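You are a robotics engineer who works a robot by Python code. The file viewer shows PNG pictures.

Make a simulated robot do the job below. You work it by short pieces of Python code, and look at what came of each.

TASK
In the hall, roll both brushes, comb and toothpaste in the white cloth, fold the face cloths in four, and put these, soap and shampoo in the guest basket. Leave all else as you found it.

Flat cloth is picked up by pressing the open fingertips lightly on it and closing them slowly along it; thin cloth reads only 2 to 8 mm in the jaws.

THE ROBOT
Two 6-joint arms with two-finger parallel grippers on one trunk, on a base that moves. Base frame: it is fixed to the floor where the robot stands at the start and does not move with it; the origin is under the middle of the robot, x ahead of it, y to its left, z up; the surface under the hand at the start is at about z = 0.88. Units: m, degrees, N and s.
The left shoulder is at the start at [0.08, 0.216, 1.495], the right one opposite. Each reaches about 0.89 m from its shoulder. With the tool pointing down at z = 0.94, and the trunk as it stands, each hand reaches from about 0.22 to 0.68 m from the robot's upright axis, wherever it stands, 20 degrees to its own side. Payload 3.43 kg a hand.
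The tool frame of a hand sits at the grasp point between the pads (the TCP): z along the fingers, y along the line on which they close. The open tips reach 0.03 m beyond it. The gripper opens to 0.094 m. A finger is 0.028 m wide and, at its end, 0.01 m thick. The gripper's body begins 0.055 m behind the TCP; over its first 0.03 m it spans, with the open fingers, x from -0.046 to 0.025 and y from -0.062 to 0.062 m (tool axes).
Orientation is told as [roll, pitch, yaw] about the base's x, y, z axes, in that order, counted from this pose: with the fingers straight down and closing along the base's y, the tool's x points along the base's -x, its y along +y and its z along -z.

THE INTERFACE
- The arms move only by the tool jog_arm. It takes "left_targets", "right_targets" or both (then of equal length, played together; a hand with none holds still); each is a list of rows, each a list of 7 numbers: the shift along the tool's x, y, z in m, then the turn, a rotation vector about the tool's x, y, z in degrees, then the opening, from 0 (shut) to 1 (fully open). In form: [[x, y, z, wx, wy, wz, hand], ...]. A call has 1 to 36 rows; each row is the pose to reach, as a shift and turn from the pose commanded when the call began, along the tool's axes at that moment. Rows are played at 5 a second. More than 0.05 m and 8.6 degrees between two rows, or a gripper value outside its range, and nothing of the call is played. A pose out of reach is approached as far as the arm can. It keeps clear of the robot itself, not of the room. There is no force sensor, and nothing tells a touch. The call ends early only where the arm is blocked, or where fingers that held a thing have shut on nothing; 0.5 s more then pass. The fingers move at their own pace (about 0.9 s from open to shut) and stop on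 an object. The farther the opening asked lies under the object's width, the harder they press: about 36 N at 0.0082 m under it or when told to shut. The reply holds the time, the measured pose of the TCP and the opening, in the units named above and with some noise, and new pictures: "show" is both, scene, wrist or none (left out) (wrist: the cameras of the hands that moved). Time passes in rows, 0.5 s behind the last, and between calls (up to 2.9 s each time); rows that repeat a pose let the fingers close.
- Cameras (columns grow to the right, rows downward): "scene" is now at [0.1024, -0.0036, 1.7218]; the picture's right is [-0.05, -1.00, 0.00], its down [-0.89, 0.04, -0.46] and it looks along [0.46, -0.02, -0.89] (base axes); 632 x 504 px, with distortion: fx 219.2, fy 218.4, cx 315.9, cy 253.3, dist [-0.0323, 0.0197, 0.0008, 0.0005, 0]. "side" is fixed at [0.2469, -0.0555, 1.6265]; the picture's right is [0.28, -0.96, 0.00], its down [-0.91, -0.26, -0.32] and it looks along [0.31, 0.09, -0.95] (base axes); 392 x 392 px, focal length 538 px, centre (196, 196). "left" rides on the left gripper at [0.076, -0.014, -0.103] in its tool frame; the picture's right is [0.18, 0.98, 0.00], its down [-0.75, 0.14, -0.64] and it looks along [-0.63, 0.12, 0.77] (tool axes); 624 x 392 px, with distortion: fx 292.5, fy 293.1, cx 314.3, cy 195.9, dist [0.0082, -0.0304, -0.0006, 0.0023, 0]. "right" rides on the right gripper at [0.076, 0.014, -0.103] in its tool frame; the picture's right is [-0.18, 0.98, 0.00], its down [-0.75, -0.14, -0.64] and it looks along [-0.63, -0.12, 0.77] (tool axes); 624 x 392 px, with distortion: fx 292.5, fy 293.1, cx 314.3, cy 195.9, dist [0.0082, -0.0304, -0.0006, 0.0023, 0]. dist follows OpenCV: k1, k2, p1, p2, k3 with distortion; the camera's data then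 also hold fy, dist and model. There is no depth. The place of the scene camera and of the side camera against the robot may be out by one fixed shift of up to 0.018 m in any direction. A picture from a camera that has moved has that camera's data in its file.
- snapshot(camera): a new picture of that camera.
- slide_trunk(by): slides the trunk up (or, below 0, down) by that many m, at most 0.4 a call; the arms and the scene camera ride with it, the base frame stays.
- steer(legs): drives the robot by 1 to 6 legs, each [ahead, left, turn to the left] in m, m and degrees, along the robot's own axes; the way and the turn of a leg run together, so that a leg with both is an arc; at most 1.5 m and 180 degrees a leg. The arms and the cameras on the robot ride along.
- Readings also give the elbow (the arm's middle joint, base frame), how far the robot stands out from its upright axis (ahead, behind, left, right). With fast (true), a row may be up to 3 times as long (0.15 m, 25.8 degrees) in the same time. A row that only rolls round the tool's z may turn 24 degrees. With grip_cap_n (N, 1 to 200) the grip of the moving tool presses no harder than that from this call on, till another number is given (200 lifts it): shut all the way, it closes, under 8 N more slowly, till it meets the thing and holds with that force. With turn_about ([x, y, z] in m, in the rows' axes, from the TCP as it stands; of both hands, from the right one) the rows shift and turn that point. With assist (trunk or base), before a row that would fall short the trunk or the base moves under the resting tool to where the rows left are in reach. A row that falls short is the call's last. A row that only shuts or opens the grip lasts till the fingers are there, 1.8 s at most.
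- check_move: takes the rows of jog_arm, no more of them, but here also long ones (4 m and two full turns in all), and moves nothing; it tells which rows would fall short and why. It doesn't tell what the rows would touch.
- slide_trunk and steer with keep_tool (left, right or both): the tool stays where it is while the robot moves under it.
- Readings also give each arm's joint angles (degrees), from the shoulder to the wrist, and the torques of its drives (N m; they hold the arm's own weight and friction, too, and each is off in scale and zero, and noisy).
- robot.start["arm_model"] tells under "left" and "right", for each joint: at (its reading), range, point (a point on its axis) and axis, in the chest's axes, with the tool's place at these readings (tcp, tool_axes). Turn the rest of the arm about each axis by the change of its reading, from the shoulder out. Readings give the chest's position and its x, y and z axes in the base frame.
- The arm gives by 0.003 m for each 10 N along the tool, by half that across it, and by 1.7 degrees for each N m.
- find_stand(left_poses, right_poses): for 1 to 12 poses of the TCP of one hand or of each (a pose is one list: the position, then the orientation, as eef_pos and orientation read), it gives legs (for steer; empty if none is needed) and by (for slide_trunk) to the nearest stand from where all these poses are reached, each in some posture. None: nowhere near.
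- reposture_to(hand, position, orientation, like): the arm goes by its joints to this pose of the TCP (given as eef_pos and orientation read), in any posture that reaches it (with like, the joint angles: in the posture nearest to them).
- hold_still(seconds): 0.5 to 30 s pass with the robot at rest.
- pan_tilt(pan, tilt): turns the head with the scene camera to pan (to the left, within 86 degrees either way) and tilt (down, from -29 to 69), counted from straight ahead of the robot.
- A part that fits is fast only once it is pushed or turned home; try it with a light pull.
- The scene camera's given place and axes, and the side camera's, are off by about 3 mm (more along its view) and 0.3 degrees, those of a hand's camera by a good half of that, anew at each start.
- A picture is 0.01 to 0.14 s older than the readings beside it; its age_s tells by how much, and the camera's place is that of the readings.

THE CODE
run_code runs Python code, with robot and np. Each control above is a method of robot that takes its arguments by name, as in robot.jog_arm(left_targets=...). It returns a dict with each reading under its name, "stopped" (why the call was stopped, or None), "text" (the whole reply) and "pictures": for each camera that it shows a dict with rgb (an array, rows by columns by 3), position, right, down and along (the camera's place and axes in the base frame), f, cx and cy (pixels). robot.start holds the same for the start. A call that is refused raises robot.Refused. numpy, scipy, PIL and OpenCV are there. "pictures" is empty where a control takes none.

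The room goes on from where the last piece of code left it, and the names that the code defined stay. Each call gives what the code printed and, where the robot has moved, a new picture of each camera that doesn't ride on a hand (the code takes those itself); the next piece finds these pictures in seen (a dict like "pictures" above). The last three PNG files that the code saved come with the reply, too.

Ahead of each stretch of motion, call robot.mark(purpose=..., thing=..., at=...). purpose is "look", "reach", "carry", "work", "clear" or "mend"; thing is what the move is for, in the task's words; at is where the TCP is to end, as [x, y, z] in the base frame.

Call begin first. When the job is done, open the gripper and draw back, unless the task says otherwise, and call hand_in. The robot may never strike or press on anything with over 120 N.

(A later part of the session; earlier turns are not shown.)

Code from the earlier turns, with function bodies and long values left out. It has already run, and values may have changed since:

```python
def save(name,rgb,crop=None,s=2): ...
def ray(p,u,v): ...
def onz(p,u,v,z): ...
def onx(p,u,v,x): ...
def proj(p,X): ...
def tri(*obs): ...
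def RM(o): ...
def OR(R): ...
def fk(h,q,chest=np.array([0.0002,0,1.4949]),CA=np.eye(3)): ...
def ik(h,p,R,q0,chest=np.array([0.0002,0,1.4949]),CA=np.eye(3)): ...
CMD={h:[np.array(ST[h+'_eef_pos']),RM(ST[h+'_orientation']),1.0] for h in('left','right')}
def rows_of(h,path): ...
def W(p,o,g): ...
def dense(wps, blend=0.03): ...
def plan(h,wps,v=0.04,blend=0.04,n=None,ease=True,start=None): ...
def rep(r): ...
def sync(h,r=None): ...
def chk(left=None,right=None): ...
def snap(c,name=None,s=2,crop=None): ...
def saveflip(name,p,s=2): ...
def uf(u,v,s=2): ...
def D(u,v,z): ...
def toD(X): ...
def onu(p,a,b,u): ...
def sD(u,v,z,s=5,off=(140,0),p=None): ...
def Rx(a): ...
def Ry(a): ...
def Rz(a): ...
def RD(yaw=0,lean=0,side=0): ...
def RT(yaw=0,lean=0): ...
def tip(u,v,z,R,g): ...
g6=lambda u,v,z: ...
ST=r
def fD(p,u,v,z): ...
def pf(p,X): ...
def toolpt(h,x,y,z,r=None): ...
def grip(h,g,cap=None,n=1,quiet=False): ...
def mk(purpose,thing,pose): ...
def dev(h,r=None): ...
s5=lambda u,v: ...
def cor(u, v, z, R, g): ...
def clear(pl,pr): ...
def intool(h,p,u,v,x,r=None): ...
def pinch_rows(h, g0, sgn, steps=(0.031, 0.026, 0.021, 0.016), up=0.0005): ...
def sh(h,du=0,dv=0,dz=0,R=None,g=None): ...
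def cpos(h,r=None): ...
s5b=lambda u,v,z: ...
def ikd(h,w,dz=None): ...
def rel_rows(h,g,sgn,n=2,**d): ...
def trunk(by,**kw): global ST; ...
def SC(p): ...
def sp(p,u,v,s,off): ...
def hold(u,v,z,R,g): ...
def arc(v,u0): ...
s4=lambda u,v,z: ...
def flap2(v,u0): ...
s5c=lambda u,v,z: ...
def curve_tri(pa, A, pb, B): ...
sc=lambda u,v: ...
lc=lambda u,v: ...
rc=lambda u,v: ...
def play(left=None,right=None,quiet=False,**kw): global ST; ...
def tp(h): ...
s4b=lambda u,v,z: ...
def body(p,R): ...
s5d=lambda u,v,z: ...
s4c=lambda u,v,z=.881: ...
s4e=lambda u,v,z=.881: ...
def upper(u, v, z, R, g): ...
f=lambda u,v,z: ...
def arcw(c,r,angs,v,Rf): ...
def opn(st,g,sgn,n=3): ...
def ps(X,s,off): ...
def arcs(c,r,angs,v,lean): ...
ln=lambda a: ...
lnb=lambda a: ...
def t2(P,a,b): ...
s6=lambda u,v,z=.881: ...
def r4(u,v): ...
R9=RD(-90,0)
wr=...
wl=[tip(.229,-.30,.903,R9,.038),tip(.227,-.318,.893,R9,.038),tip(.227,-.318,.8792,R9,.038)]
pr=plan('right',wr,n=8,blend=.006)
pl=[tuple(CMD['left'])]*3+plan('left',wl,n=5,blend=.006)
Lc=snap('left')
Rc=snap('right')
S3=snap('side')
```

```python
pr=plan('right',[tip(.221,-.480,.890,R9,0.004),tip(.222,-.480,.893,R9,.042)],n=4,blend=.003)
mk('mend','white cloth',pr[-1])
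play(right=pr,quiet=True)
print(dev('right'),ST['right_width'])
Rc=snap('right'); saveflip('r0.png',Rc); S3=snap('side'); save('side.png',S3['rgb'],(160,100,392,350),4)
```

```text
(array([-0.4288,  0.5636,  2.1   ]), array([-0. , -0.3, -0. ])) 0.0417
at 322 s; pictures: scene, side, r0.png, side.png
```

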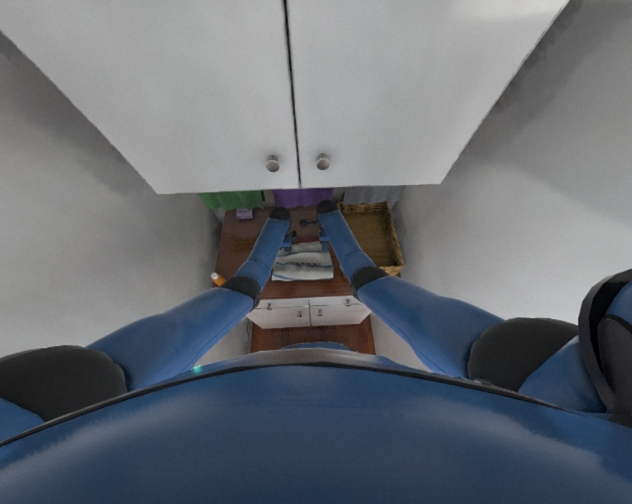

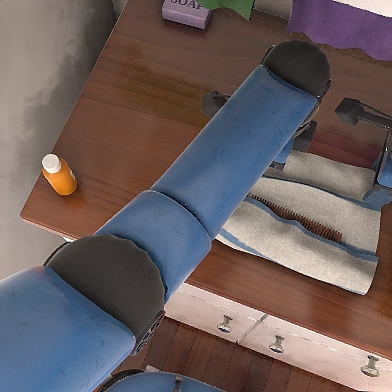

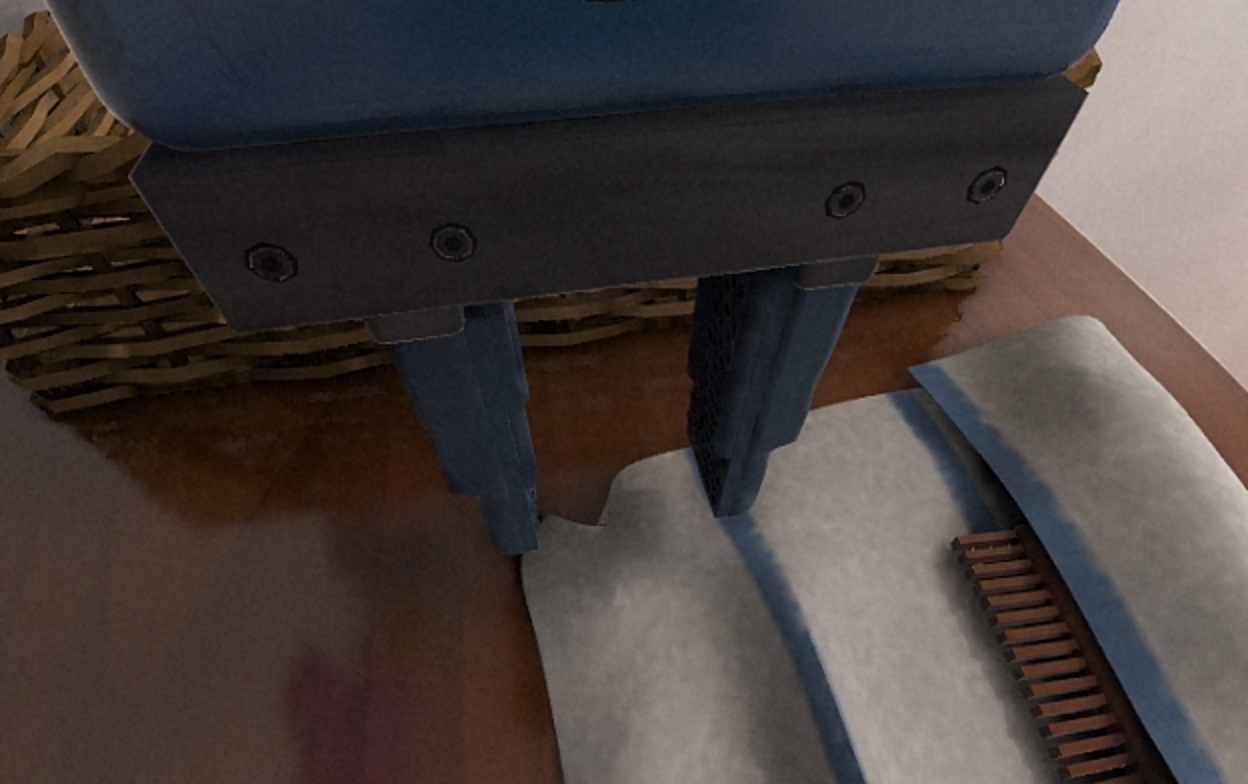

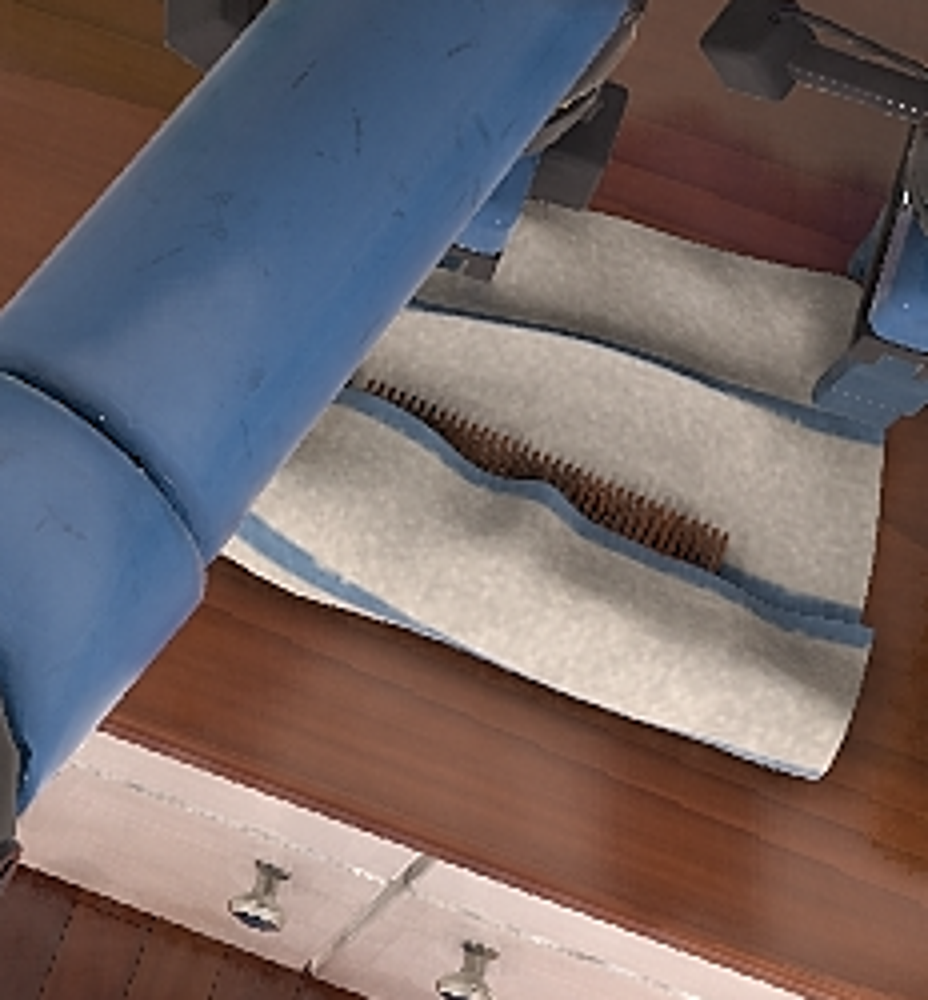

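```python
print([fD(Rc,a,b,z).round(4) for a,b,z in [(540,517,.882),(522,570,.882),(555,770,.882),(600,524,.882),(630,463,.886),(745,535,.885)]])
pr=plan('right',[tip(.218,-.475,.888,R9,.04),tip(.218,-.475,.8775,R9,.04)],n=3,blend=.003)
pr+=[tip(.218-d,-.475,.8778,R9,g) for d,g in [(0,.032),(0,.026),(.002,.021),(.004,.016),(.006,0),(.007,0)]]
play(right=pr,quiet=True)
print(dev('right'),ST['right_width'],ST['left_width'])
Rc=snap('right'); saveflip('r0.png',Rc); S3=snap('side'); save('side.png',S3['rgb'],(160,100,392,350),4)
```

```text
[array([ 0.243 , -0.4827,  0.882 ]), array([ 0.2491, -0.4685,  0.882 ]), array([ 0.2457, -0.4232,  0.882 ]), array([ 0.2271, -0.4775,  0.882 ]), array([ 0.2158, -0.4927,  0.886 ]), array([ 0.1902, -0.4657,  0.885 ])]
(array([-0.2644,  0.9663,  3.4   ]), array([-0.1, -0.3, -0.1])) 0.002 0.002
at 325 s; pictures: scene, side, r0.png, side.png
```

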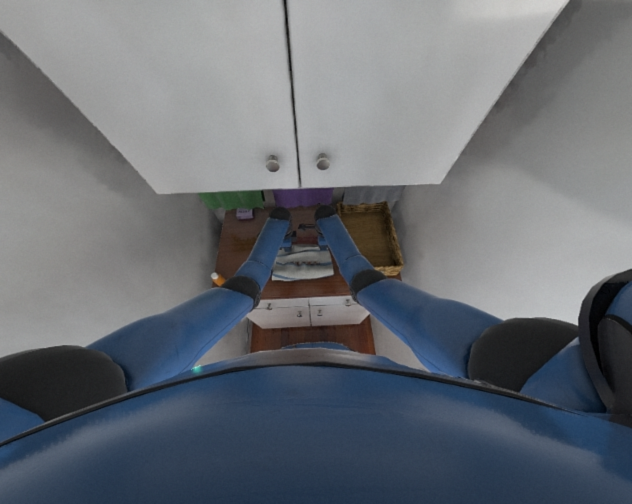

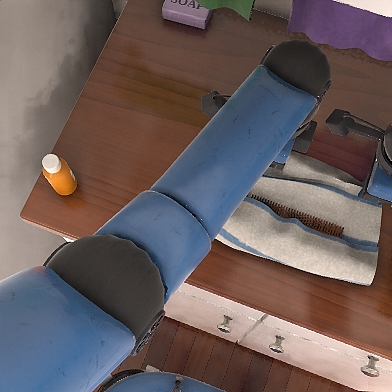

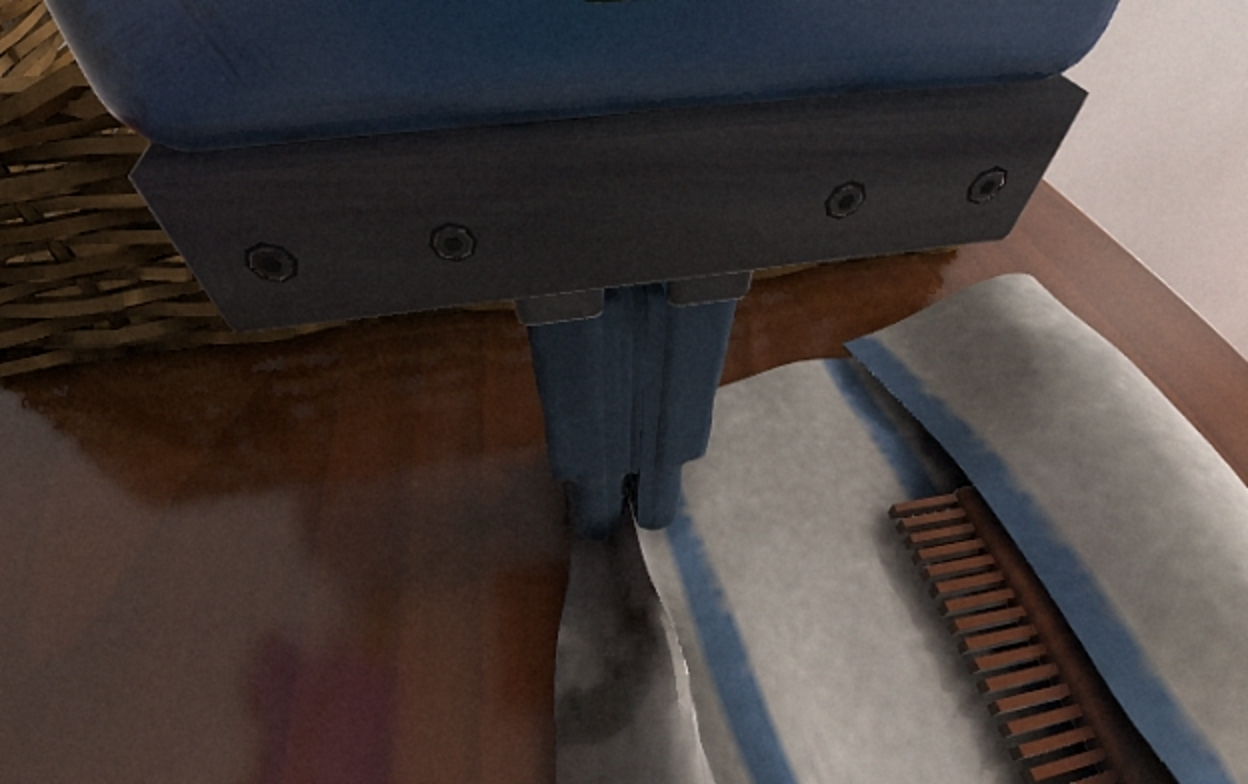

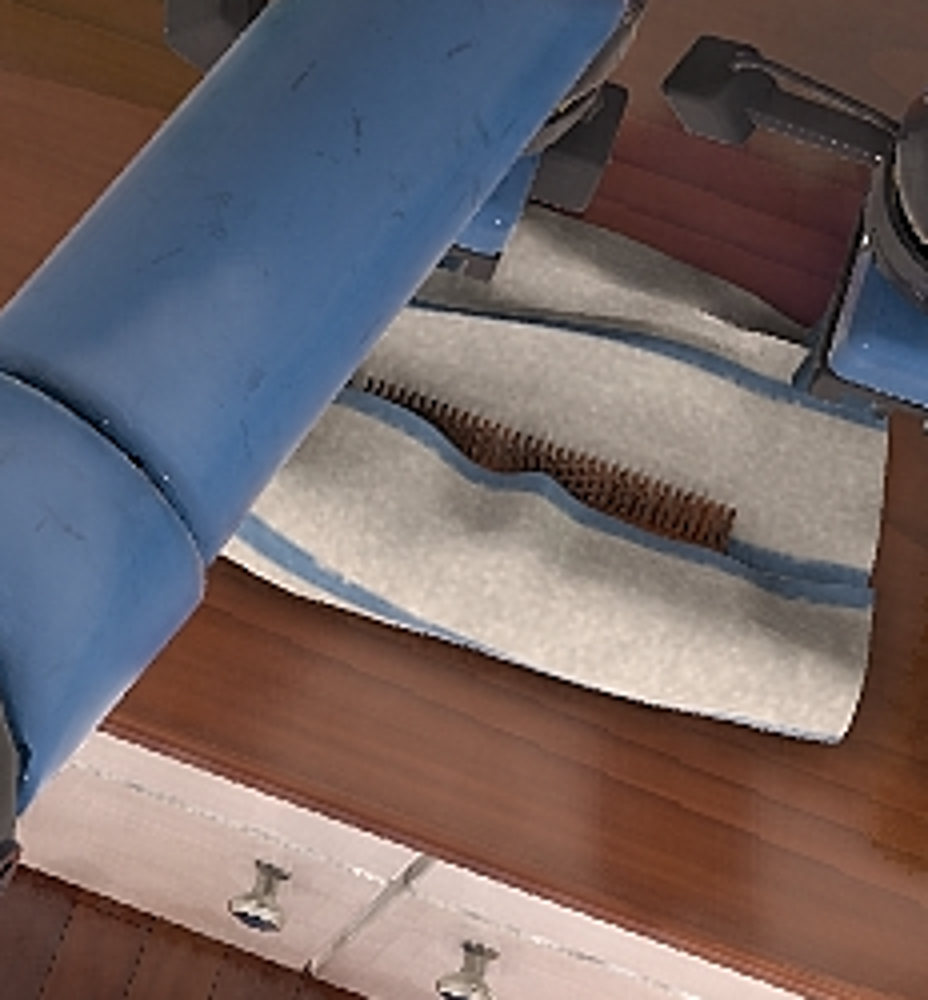

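```python
print([fD(Rc,a,b,z).round(4) for a,b,z in [(892,512,.884),(1010,765,.884),(968,490,.888),(690,560,.882),(850,380,.882)]])
for q in [(330,606),(560,680),(838,741)]: print('fold',s4e(*q,.889))
angs=[15,35,55,75,92]
wl=[tip(.119+.096*np.cos(np.radians(a)),-.318,.882+.096*np.sin(np.radians(a)),RD(-90,a*.05),0) for a in angs]
wr=[tip(.119+.094*np.cos(np.radians(a)),-.476,.880+.094*np.sin(np.radians(a)),RD(-90,a*.05),0) for a in angs]
pl=plan('left',wl,n=12,blend=.01); pr=plan('right',wr,n=12,blend=.01)
chk(pl,pr); print(clear(pl,pr))
mk('work','white cloth',pl[-1])
play(left=pl,right=pr,quiet=True)
print(dev('left'),dev('right'),ST['left_width'],ST['right_width'])
Lc=snap('left'); Rc=snap('right'); saveflip('l0.png',Lc); saveflip('r0.png',Rc); S3=snap('side'); save('side.png',S3['rgb'],(160,100,392,350),4)
```

```text
[array([ 0.1459, -0.4535,  0.884 ]), array([ 0.1488, -0.3992,  0.884 ]), array([ 0.127 , -0.4537,  0.888 ]), array([ 0.1977, -0.4518,  0.882 ]), array([ 0.1359, -0.4972,  0.882 ])]
fold [ 0.0602 -0.3273  0.889 ]
fold [ 0.0632 -0.4103  0.889 ]
fold [ 0.0762 -0.5056  0.889 ]
12 rows; every row is in reach
[0.039 0.039 0.039 0.039 0.039 0.039 0.039 0.039 0.039 0.039 0.039 0.039]
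(array([ 0.233 , -0.1873, -0.6449]), array([0.1, 0.1, 0. ])) (array([-0.2533,  0.639 ,  1.6539]), array([ 0. ,  0.2, -0.2])) 0.002 0.002
at 328 s; pictures: scene, side, l0.png, r0.png, side.png
```

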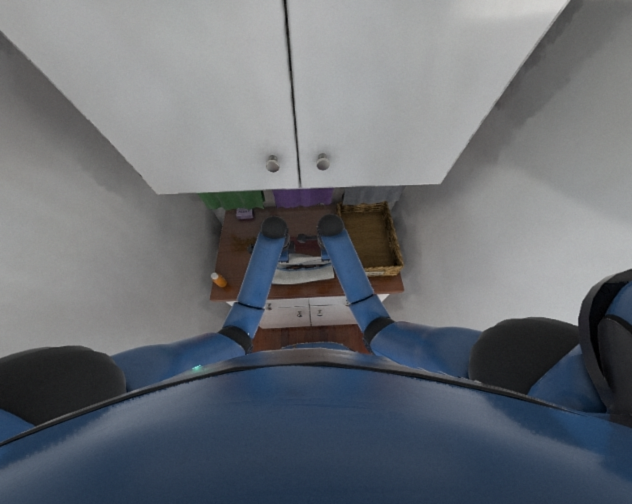

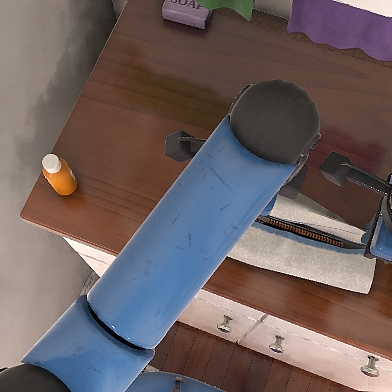

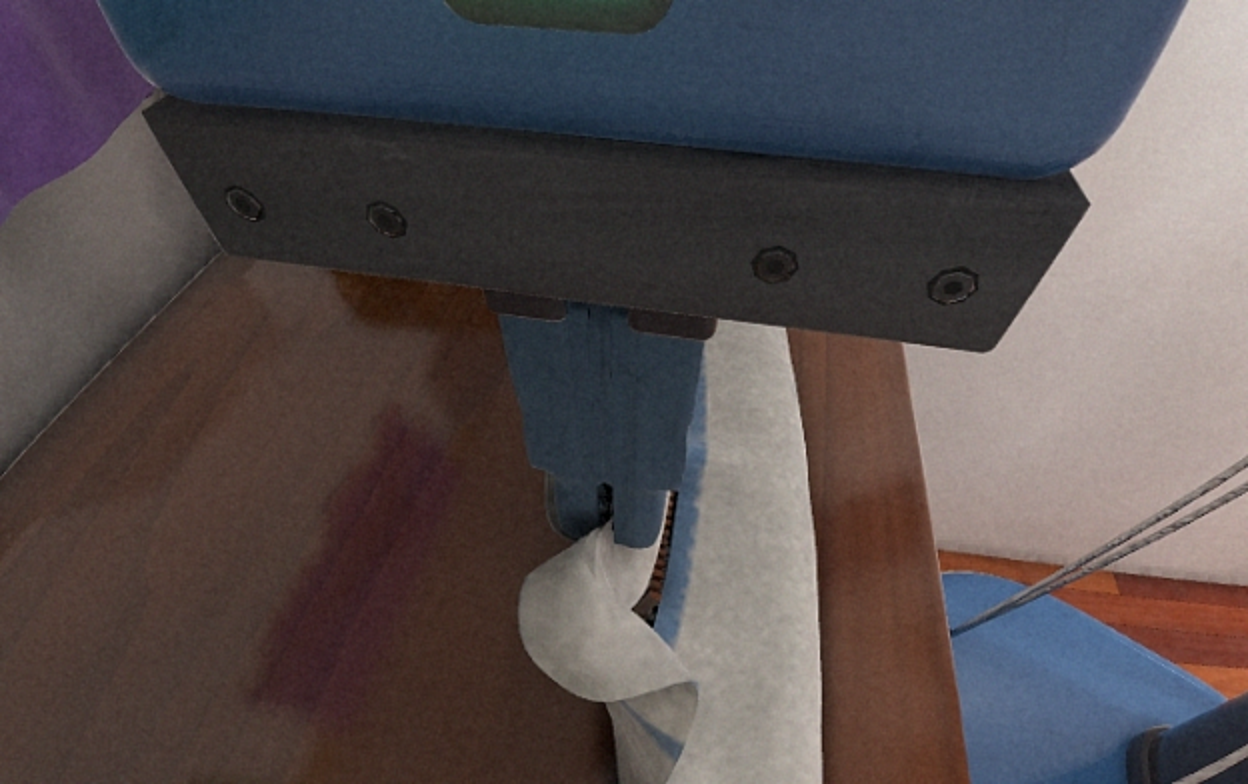

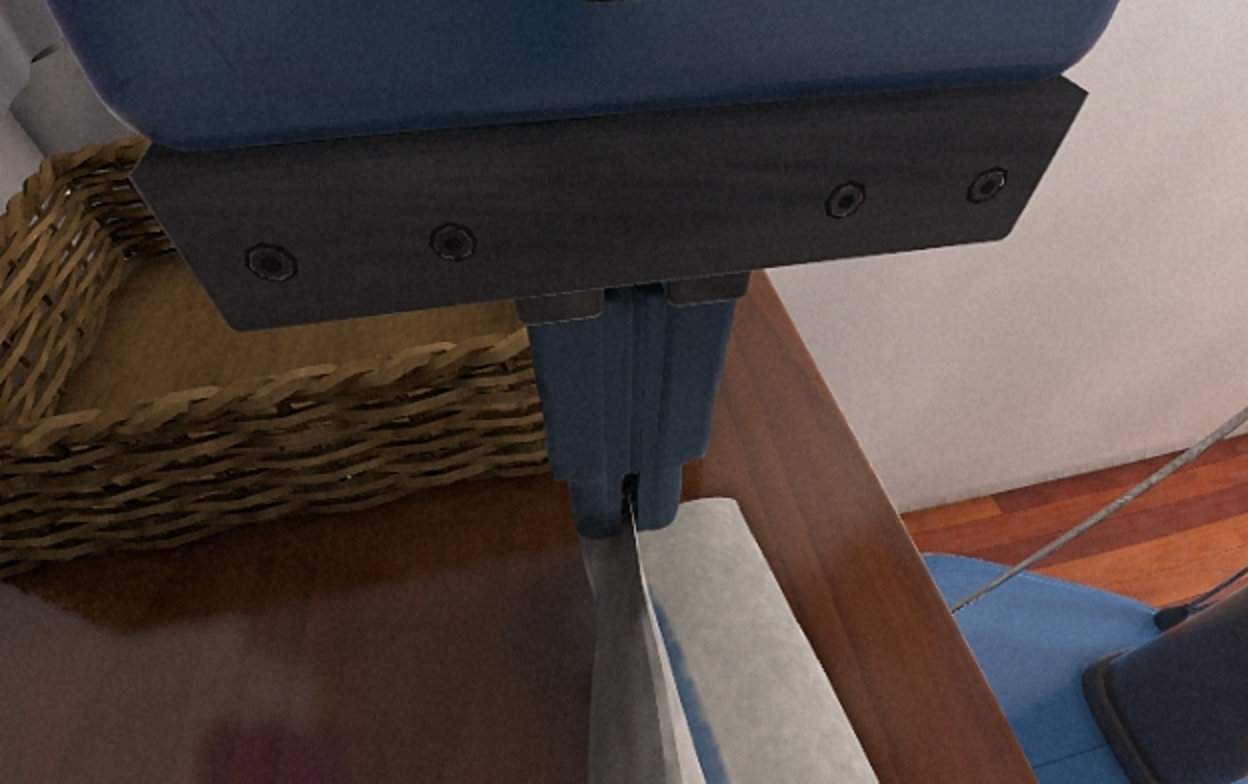

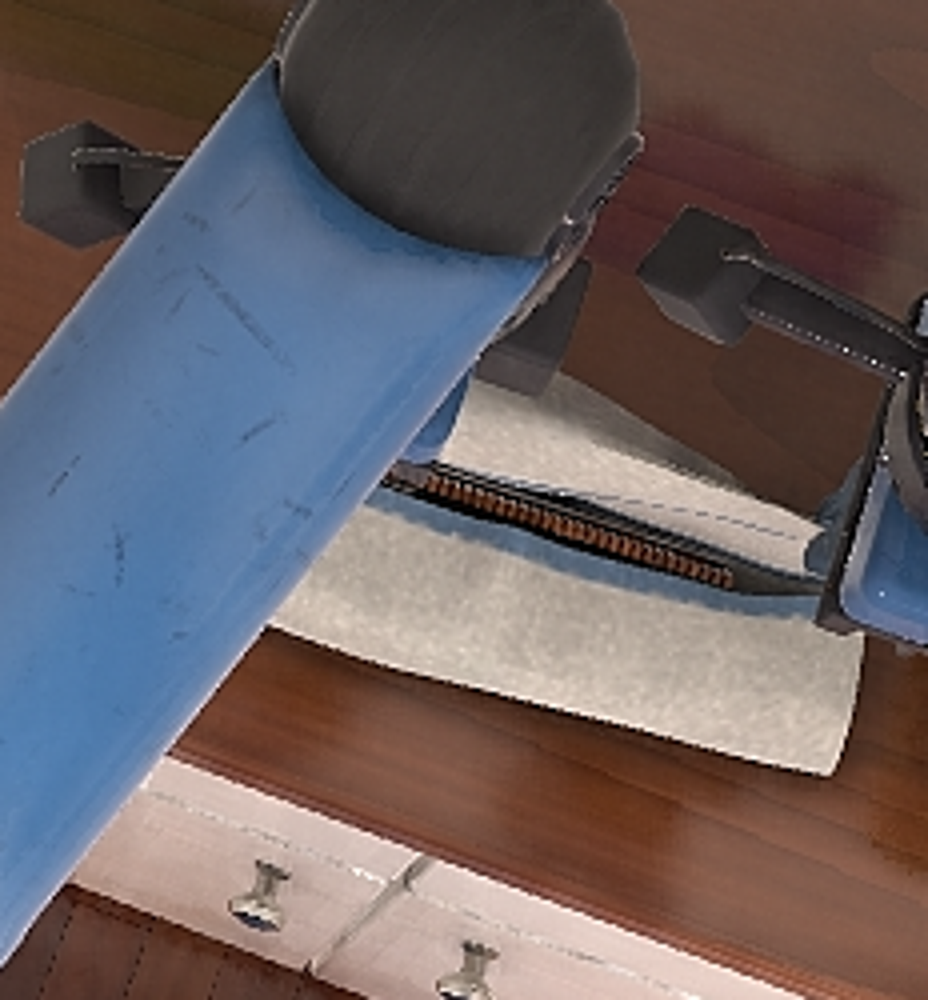

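```python
for q in [(268,627),(400,672),(600,722),(830,775)]: print('fold',s4e(*q,.892))
for q in [(380,487),(520,527),(660,575),(760,595),(820,597)]: print('hem',s4e(*q,.902))
for z in (.895,.905,.911): print('teeth',z,s4e(435,482,z),s4e(728,570,z))
print('L fold',[fD(Lc,a,b,.892).round(4) for a,b in [(820,775),(818,600),(805,450),(790,335)]])
for z in (.895,.905,.911): print('L hem/teeth',z,[fD(Lc,a,b,z).round(4) for a,b in [(656,620),(678,500),(652,590),(670,500)]])
print('R fold',[fD(Rc,a,b,.892).round(4) for a,b in [(735,500),(800,620),(875,775)]])
save('l0.png',np.asarray(Lc['rgb'])[::-1,::-1],(230,200,450,392),5)
save('side.png',S3['rgb'],(220,180,392,300),7)
```

```text
fold [ 0.0449 -0.3095  0.892 ]
fold [ 0.0459 -0.3574  0.892 ]
fold [ 0.0533 -0.427   0.892 ]
fold [ 0.0632 -0.5053  0.892 ]
hem [ 0.1034 -0.33    0.902 ]
hem [ 0.1066 -0.3802  0.902 ]
hem [ 0.1071 -0.4305  0.902 ]
hem [ 0.1122 -0.4647  0.902 ]
hem [ 0.1188 -0.4842  0.902 ]
teeth 0.895 [ 0.1141 -0.3477  0.895 ] [ 0.1193 -0.4532  0.895 ]
teeth 0.905 [ 0.1108 -0.3474  0.905 ] [ 0.116  -0.4515  0.905 ]
teeth 0.911 [ 0.1089 -0.3472  0.911 ] [ 0.114  -0.4505  0.911 ]
L fold [array([ 0.052 , -0.2775,  0.892 ]), array([ 0.0512, -0.3325,  0.892 ]), array([ 0.0547, -0.3987,  0.892 ]), array([ 0.0609, -0.4703,  0.892 ])]
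L hem/teeth 0.895 [array([ 0.1082, -0.3152,  0.895 ]), array([ 0.1063, -0.3647,  0.895 ]), array([ 0.1113, -0.3258,  0.895 ]), array([ 0.1095, -0.3642,  0.895 ])]
L hem/teeth 0.905 [array([ 0.1075, -0.3118,  0.905 ]), array([ 0.1056, -0.3589,  0.905 ]), array([ 0.1104, -0.3219,  0.905 ]), array([ 0.1087, -0.3585,  0.905 ])]
L hem/teeth 0.911 [array([ 0.107 , -0.3097,  0.911 ]), array([ 0.1052, -0.3555,  0.911 ]), array([ 0.1098, -0.3195,  0.911 ]), array([ 0.1082, -0.3551,  0.911 ])]
R fold [array([ 0.0666, -0.5077,  0.892 ]), array([ 0.059, -0.457,  0.892]), array([ 0.054 , -0.4081,  0.892 ])]
at 328 s; pictures: l0.png, side.png
```

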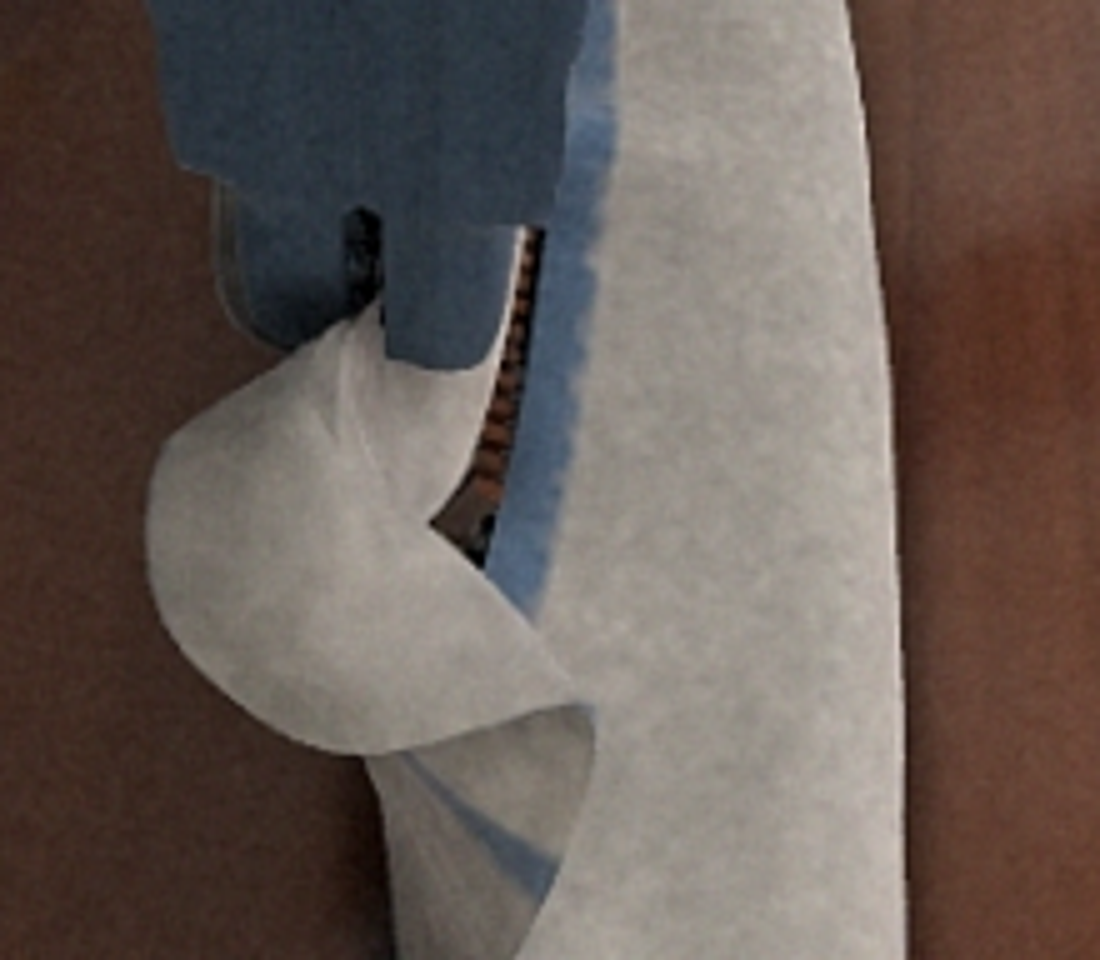

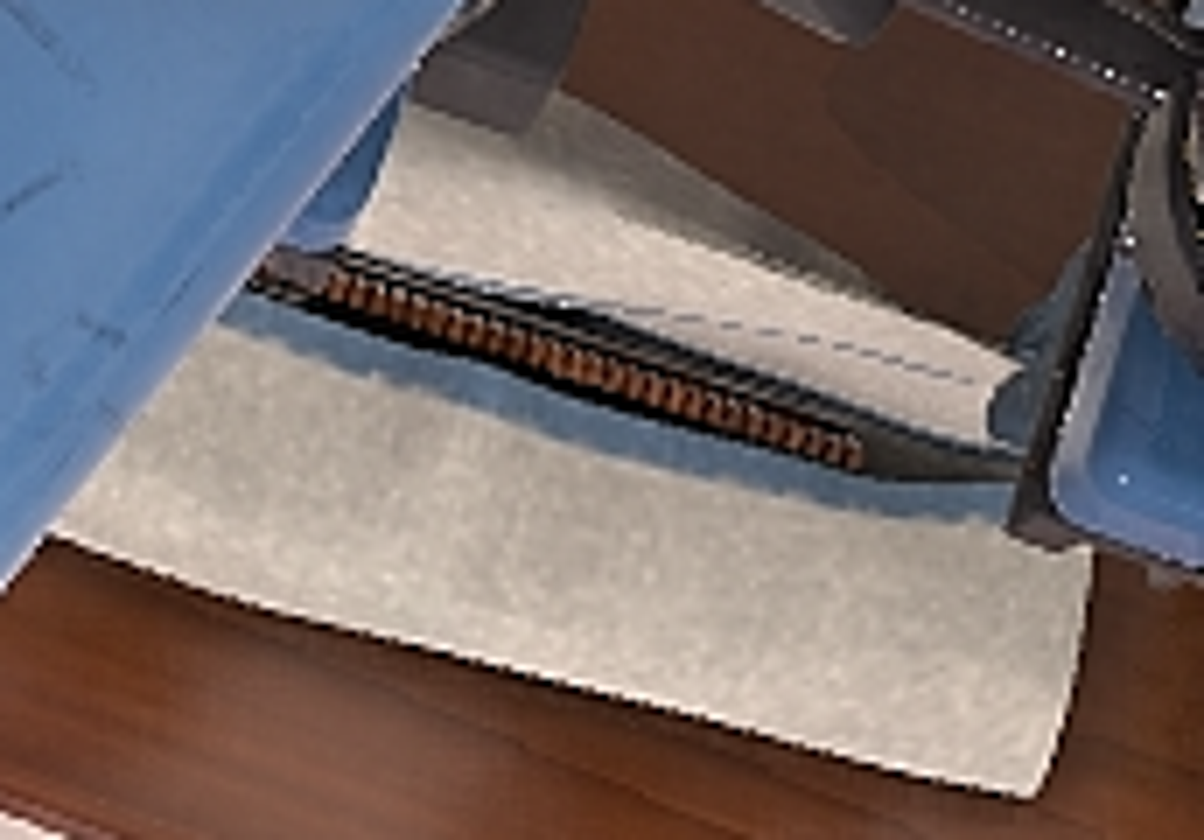

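```python
P=[(-.024,.970,12),(-.044,.958,20),(-.060,.940,28),(-.068,.918,35),(-.069,.897,40)]
wl=[tip(.112+a,-.318,z,RD(-90,l),0) for a,z,l in P]
wr=[tip(.120+a,-.476,z-.003,RD(-90,l),0) for a,z,l in P]
pl=plan('left',wl,n=12,blend=.01); pr=plan('right',wr,n=12,blend=.01)
chk(pl,pr)
mk('work','white cloth',pl[-1])
play(left=pl,right=pr,quiet=True)
print(dev('left'),dev('right'),ST['left_width'],ST['right_width'])
Lc=snap('left'); Rc=snap('right'); saveflip('l0.png',Lc); saveflip('r0.png',Rc); S3=snap('side'); save('side.png',S3['rgb'],(160,100,392,350),4)
```

```text
12 rows; every row is in reach
(array([ 0.2941,  0.0052, -0.0813]), array([-0.1,  0.2, -0.1])) (array([-0.5288,  1.2019,  1.5187]), array([ 0.1, -0. , -0.2])) 0.002 0.002
at 331 s; pictures: scene, side, l0.png, r0.png, side.png
```

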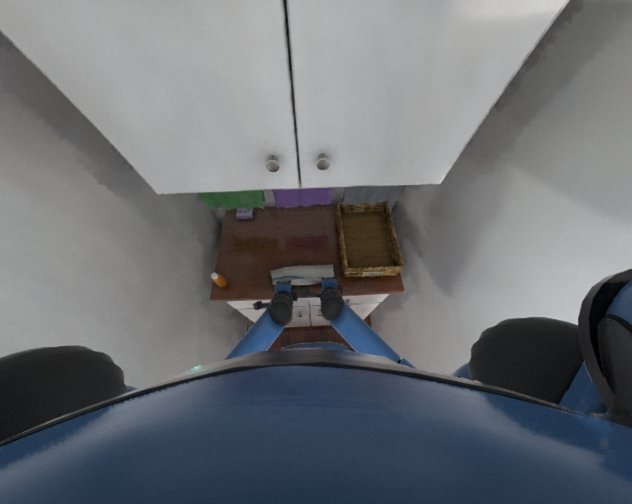

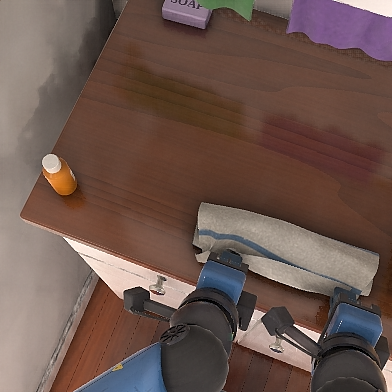

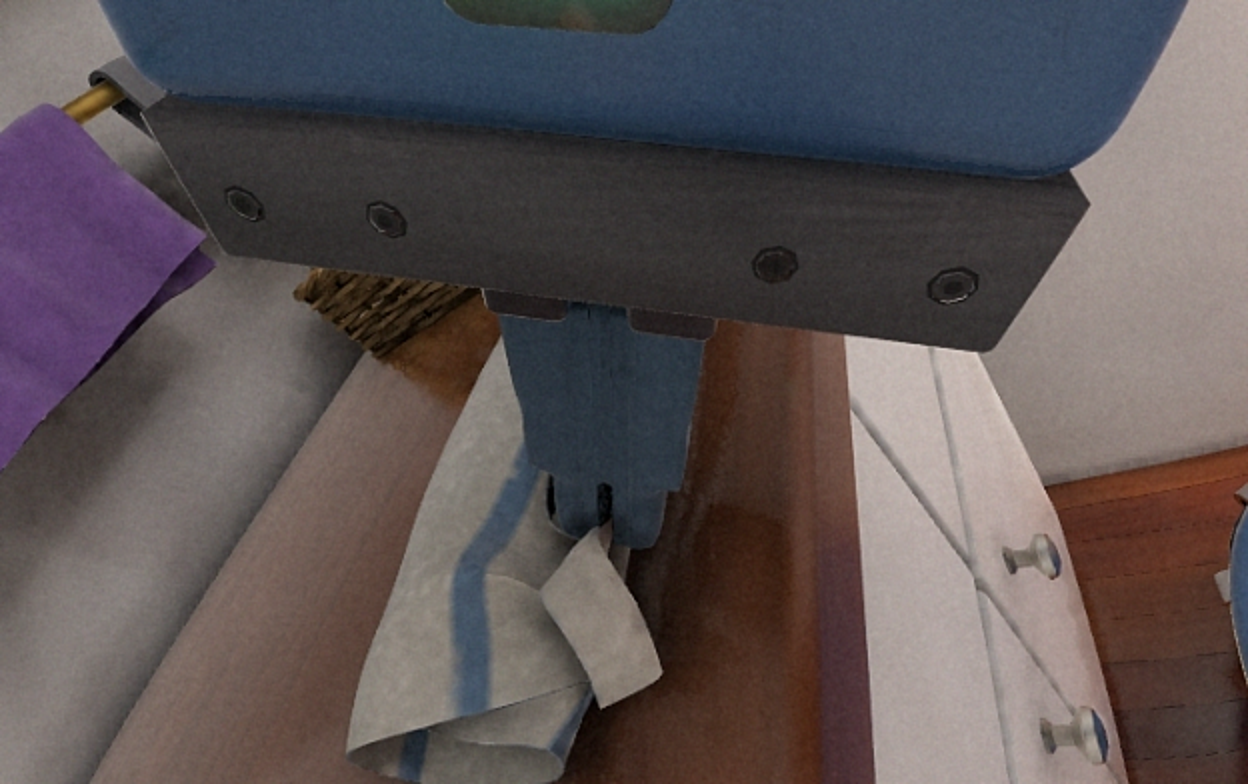

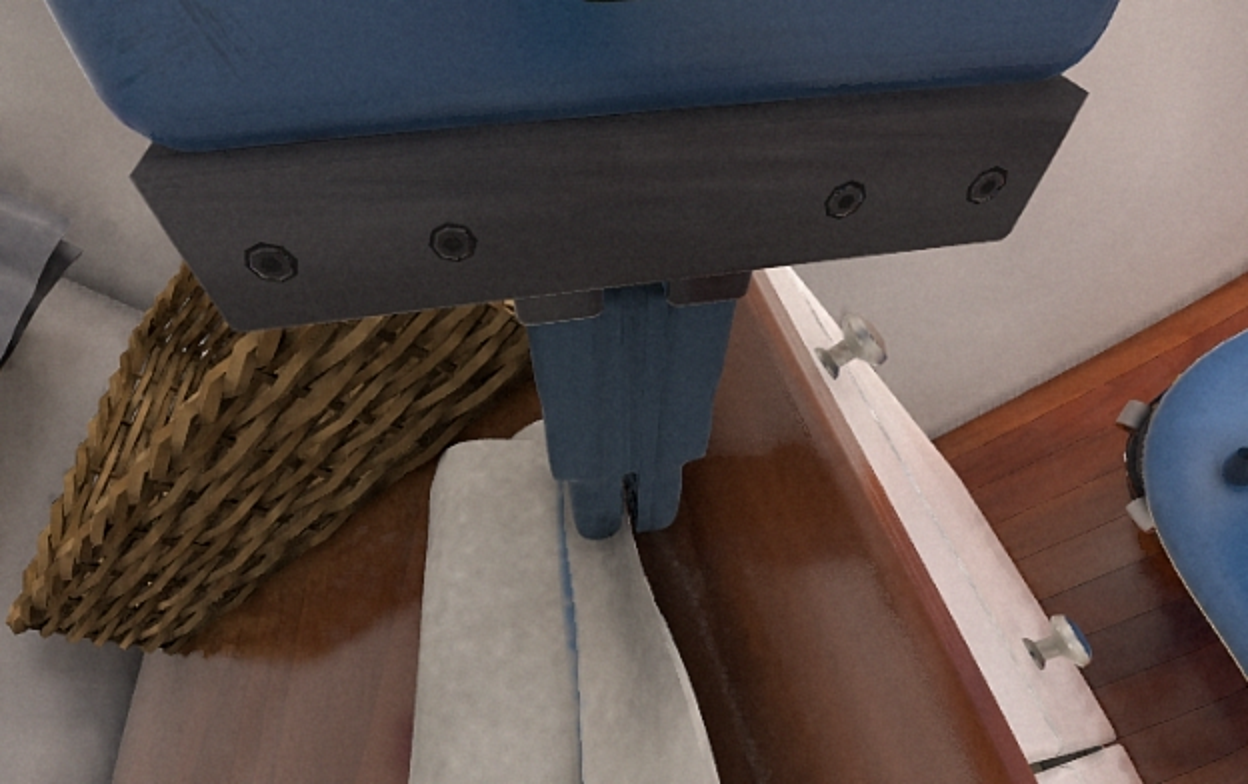

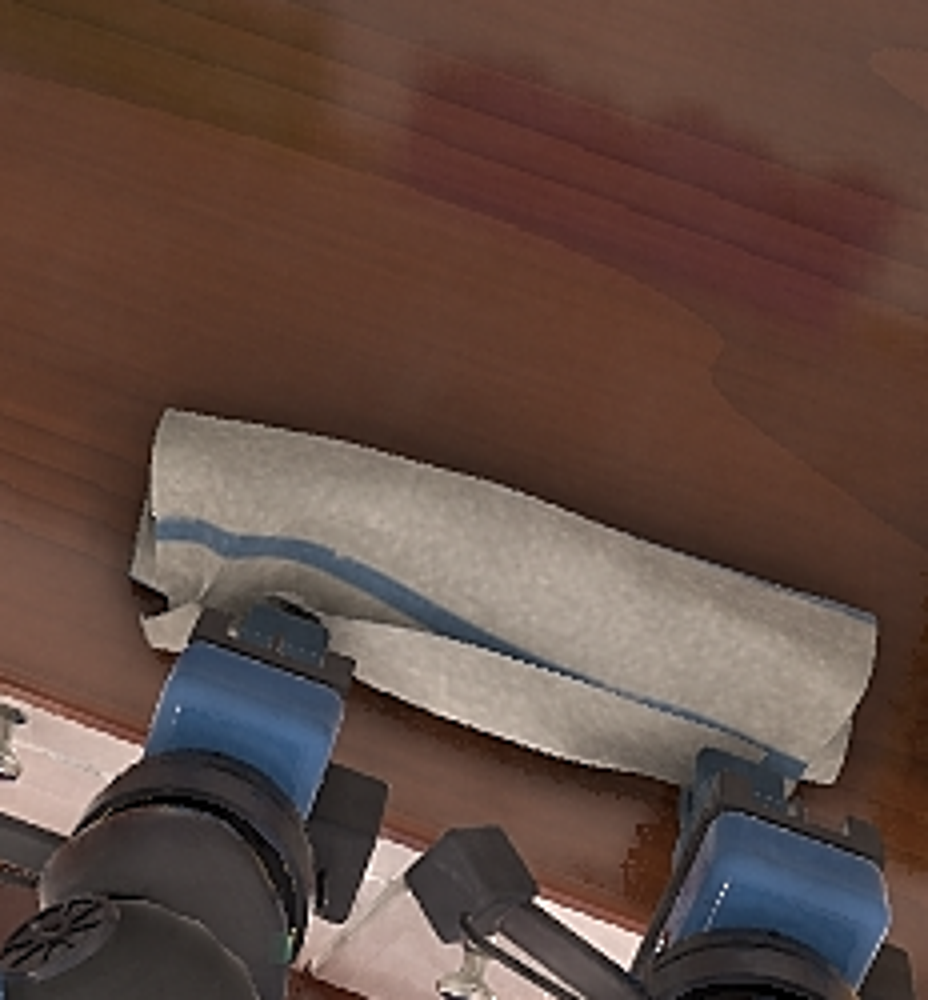

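```python
mk('clear','white cloth',sh('left',du=-.03,dz=.01))
grip(['left','right'],.018,n=1,quiet=True)
print(ST['left_width'],ST['right_width'])
Lc=snap('left'); Rc=snap('right'); saveflip('l0.png',Lc); saveflip('r0.png',Rc); S3=snap('side'); save('side.png',S3['rgb'],(160,100,392,350),4)
```

```text
0.0179 0.0179
at 332 s; pictures: scene, side, l0.png, r0.png, side.png
```

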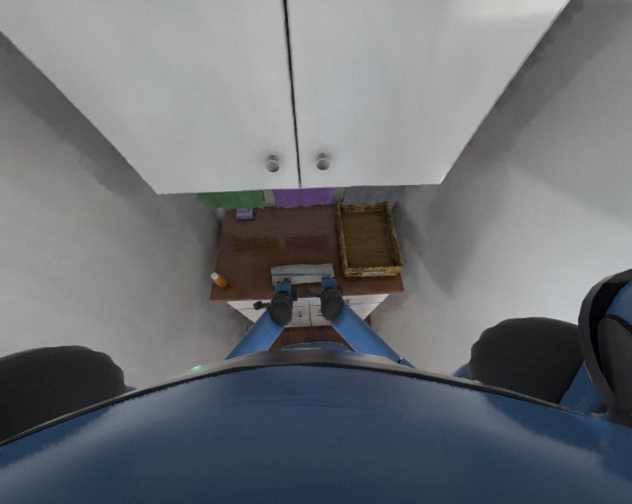

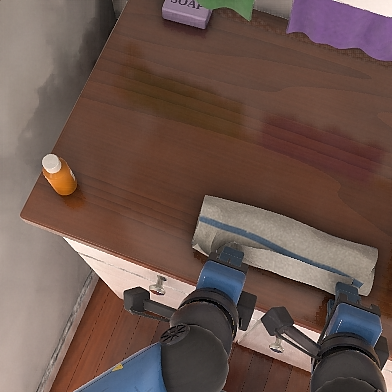

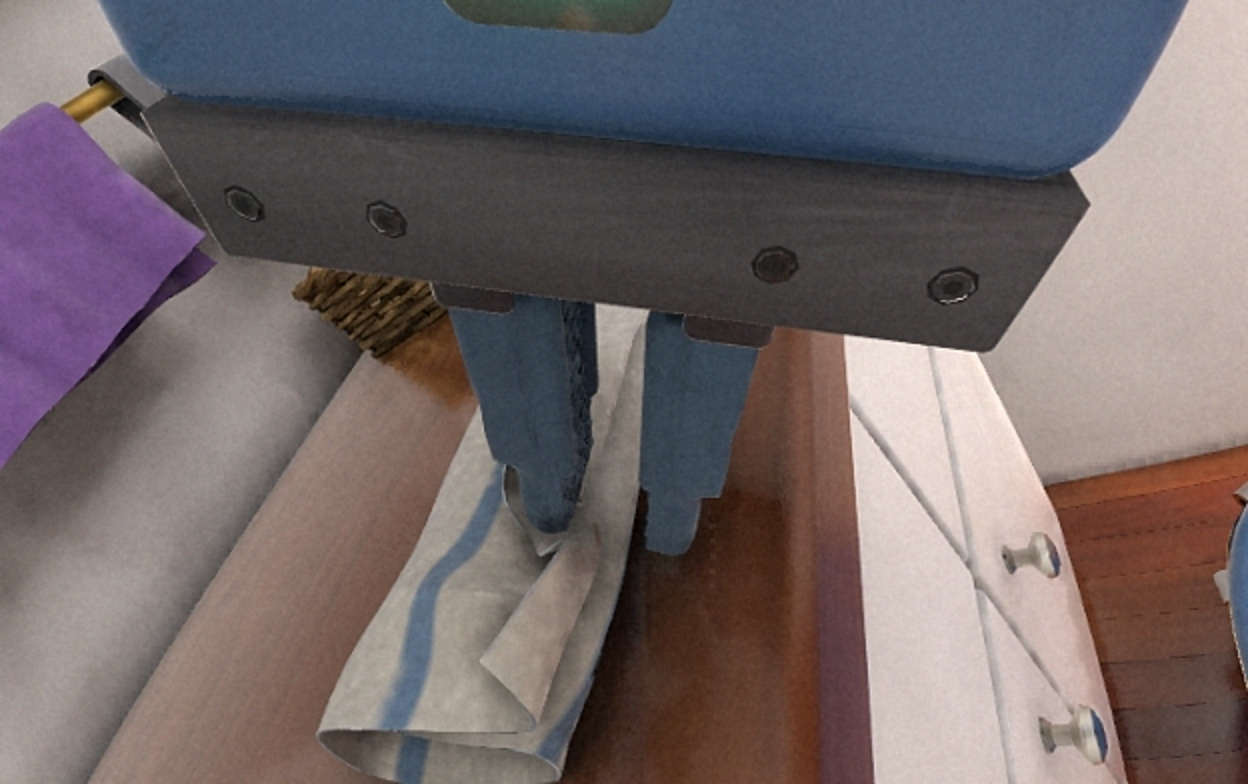

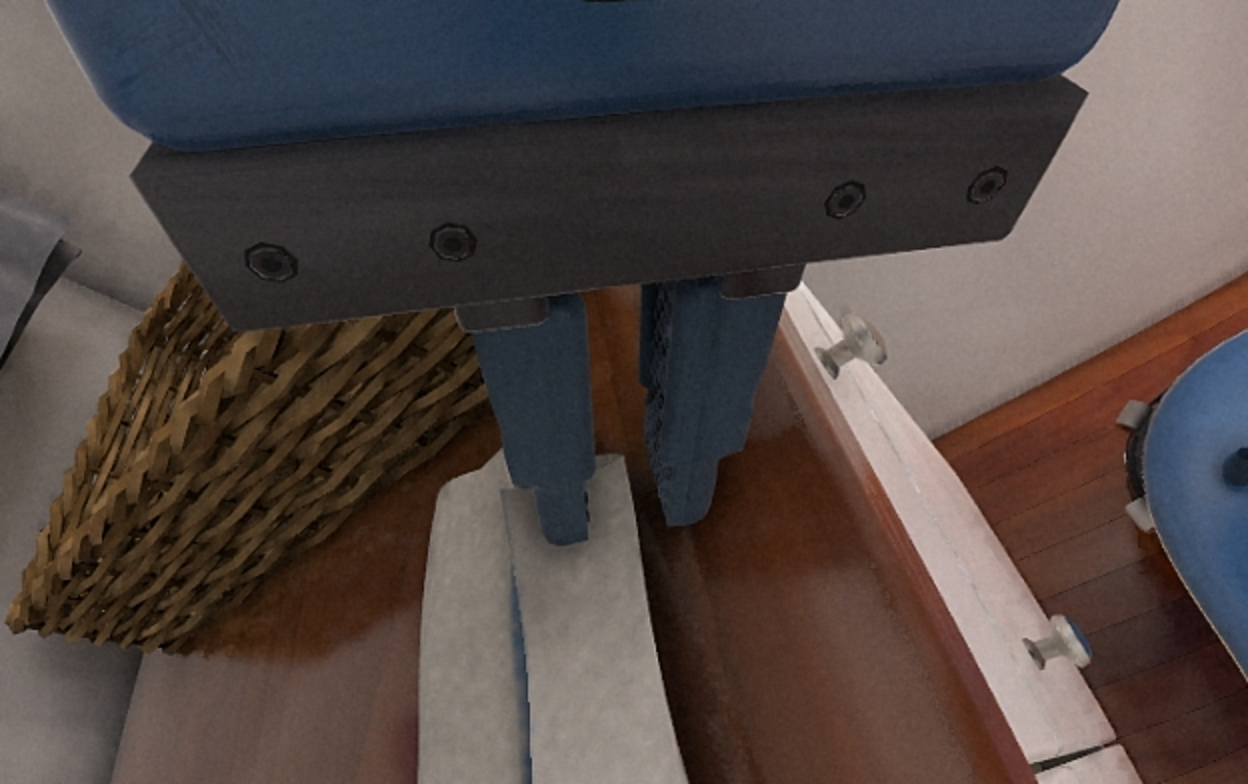

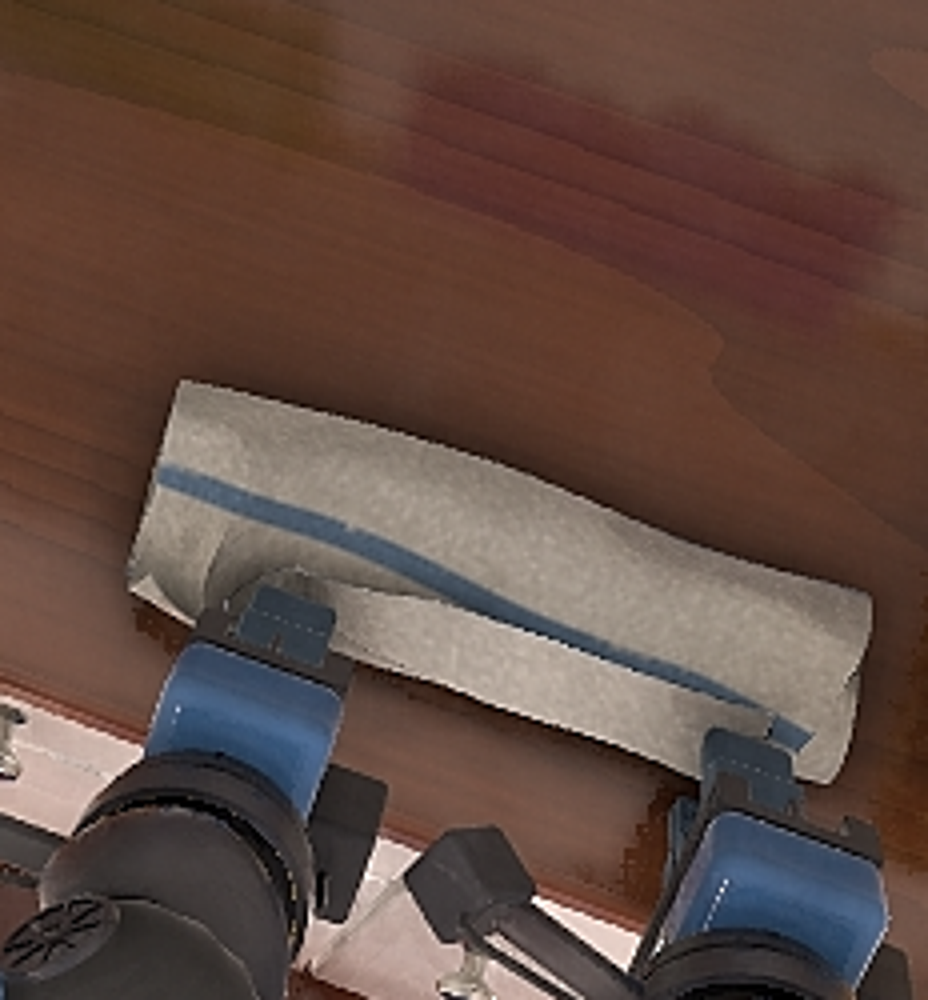

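```python
wl=[sh('left',du=-.012,dz=-.001),sh('left',du=-.026,dz=.014)]
wr=[sh('right',du=-.012,dz=-.001),sh('right',du=-.026,dz=.014)]
play(left=plan('left',wl,n=5,blend=.006),right=plan('right',wr,n=5,blend=.006),quiet=True)
print(dev('left'),dev('right'))
Lc=snap('left'); Rc=snap('right'); saveflip('l0.png',Lc); saveflip('r0.png',Rc); S3=snap('side'); save('side.png',S3['rgb'],(160,100,392,350),4)
```

```text
(array([ 0.3792,  0.5637, -0.5813]), array([-0.1,  0.2, -0.1])) (array([-0.2067,  1.2768,  1.9187]), array([ 0.1, -0. , -0.2]))
at 333 s; pictures: scene, side, l0.png, r0.png, side.png
```

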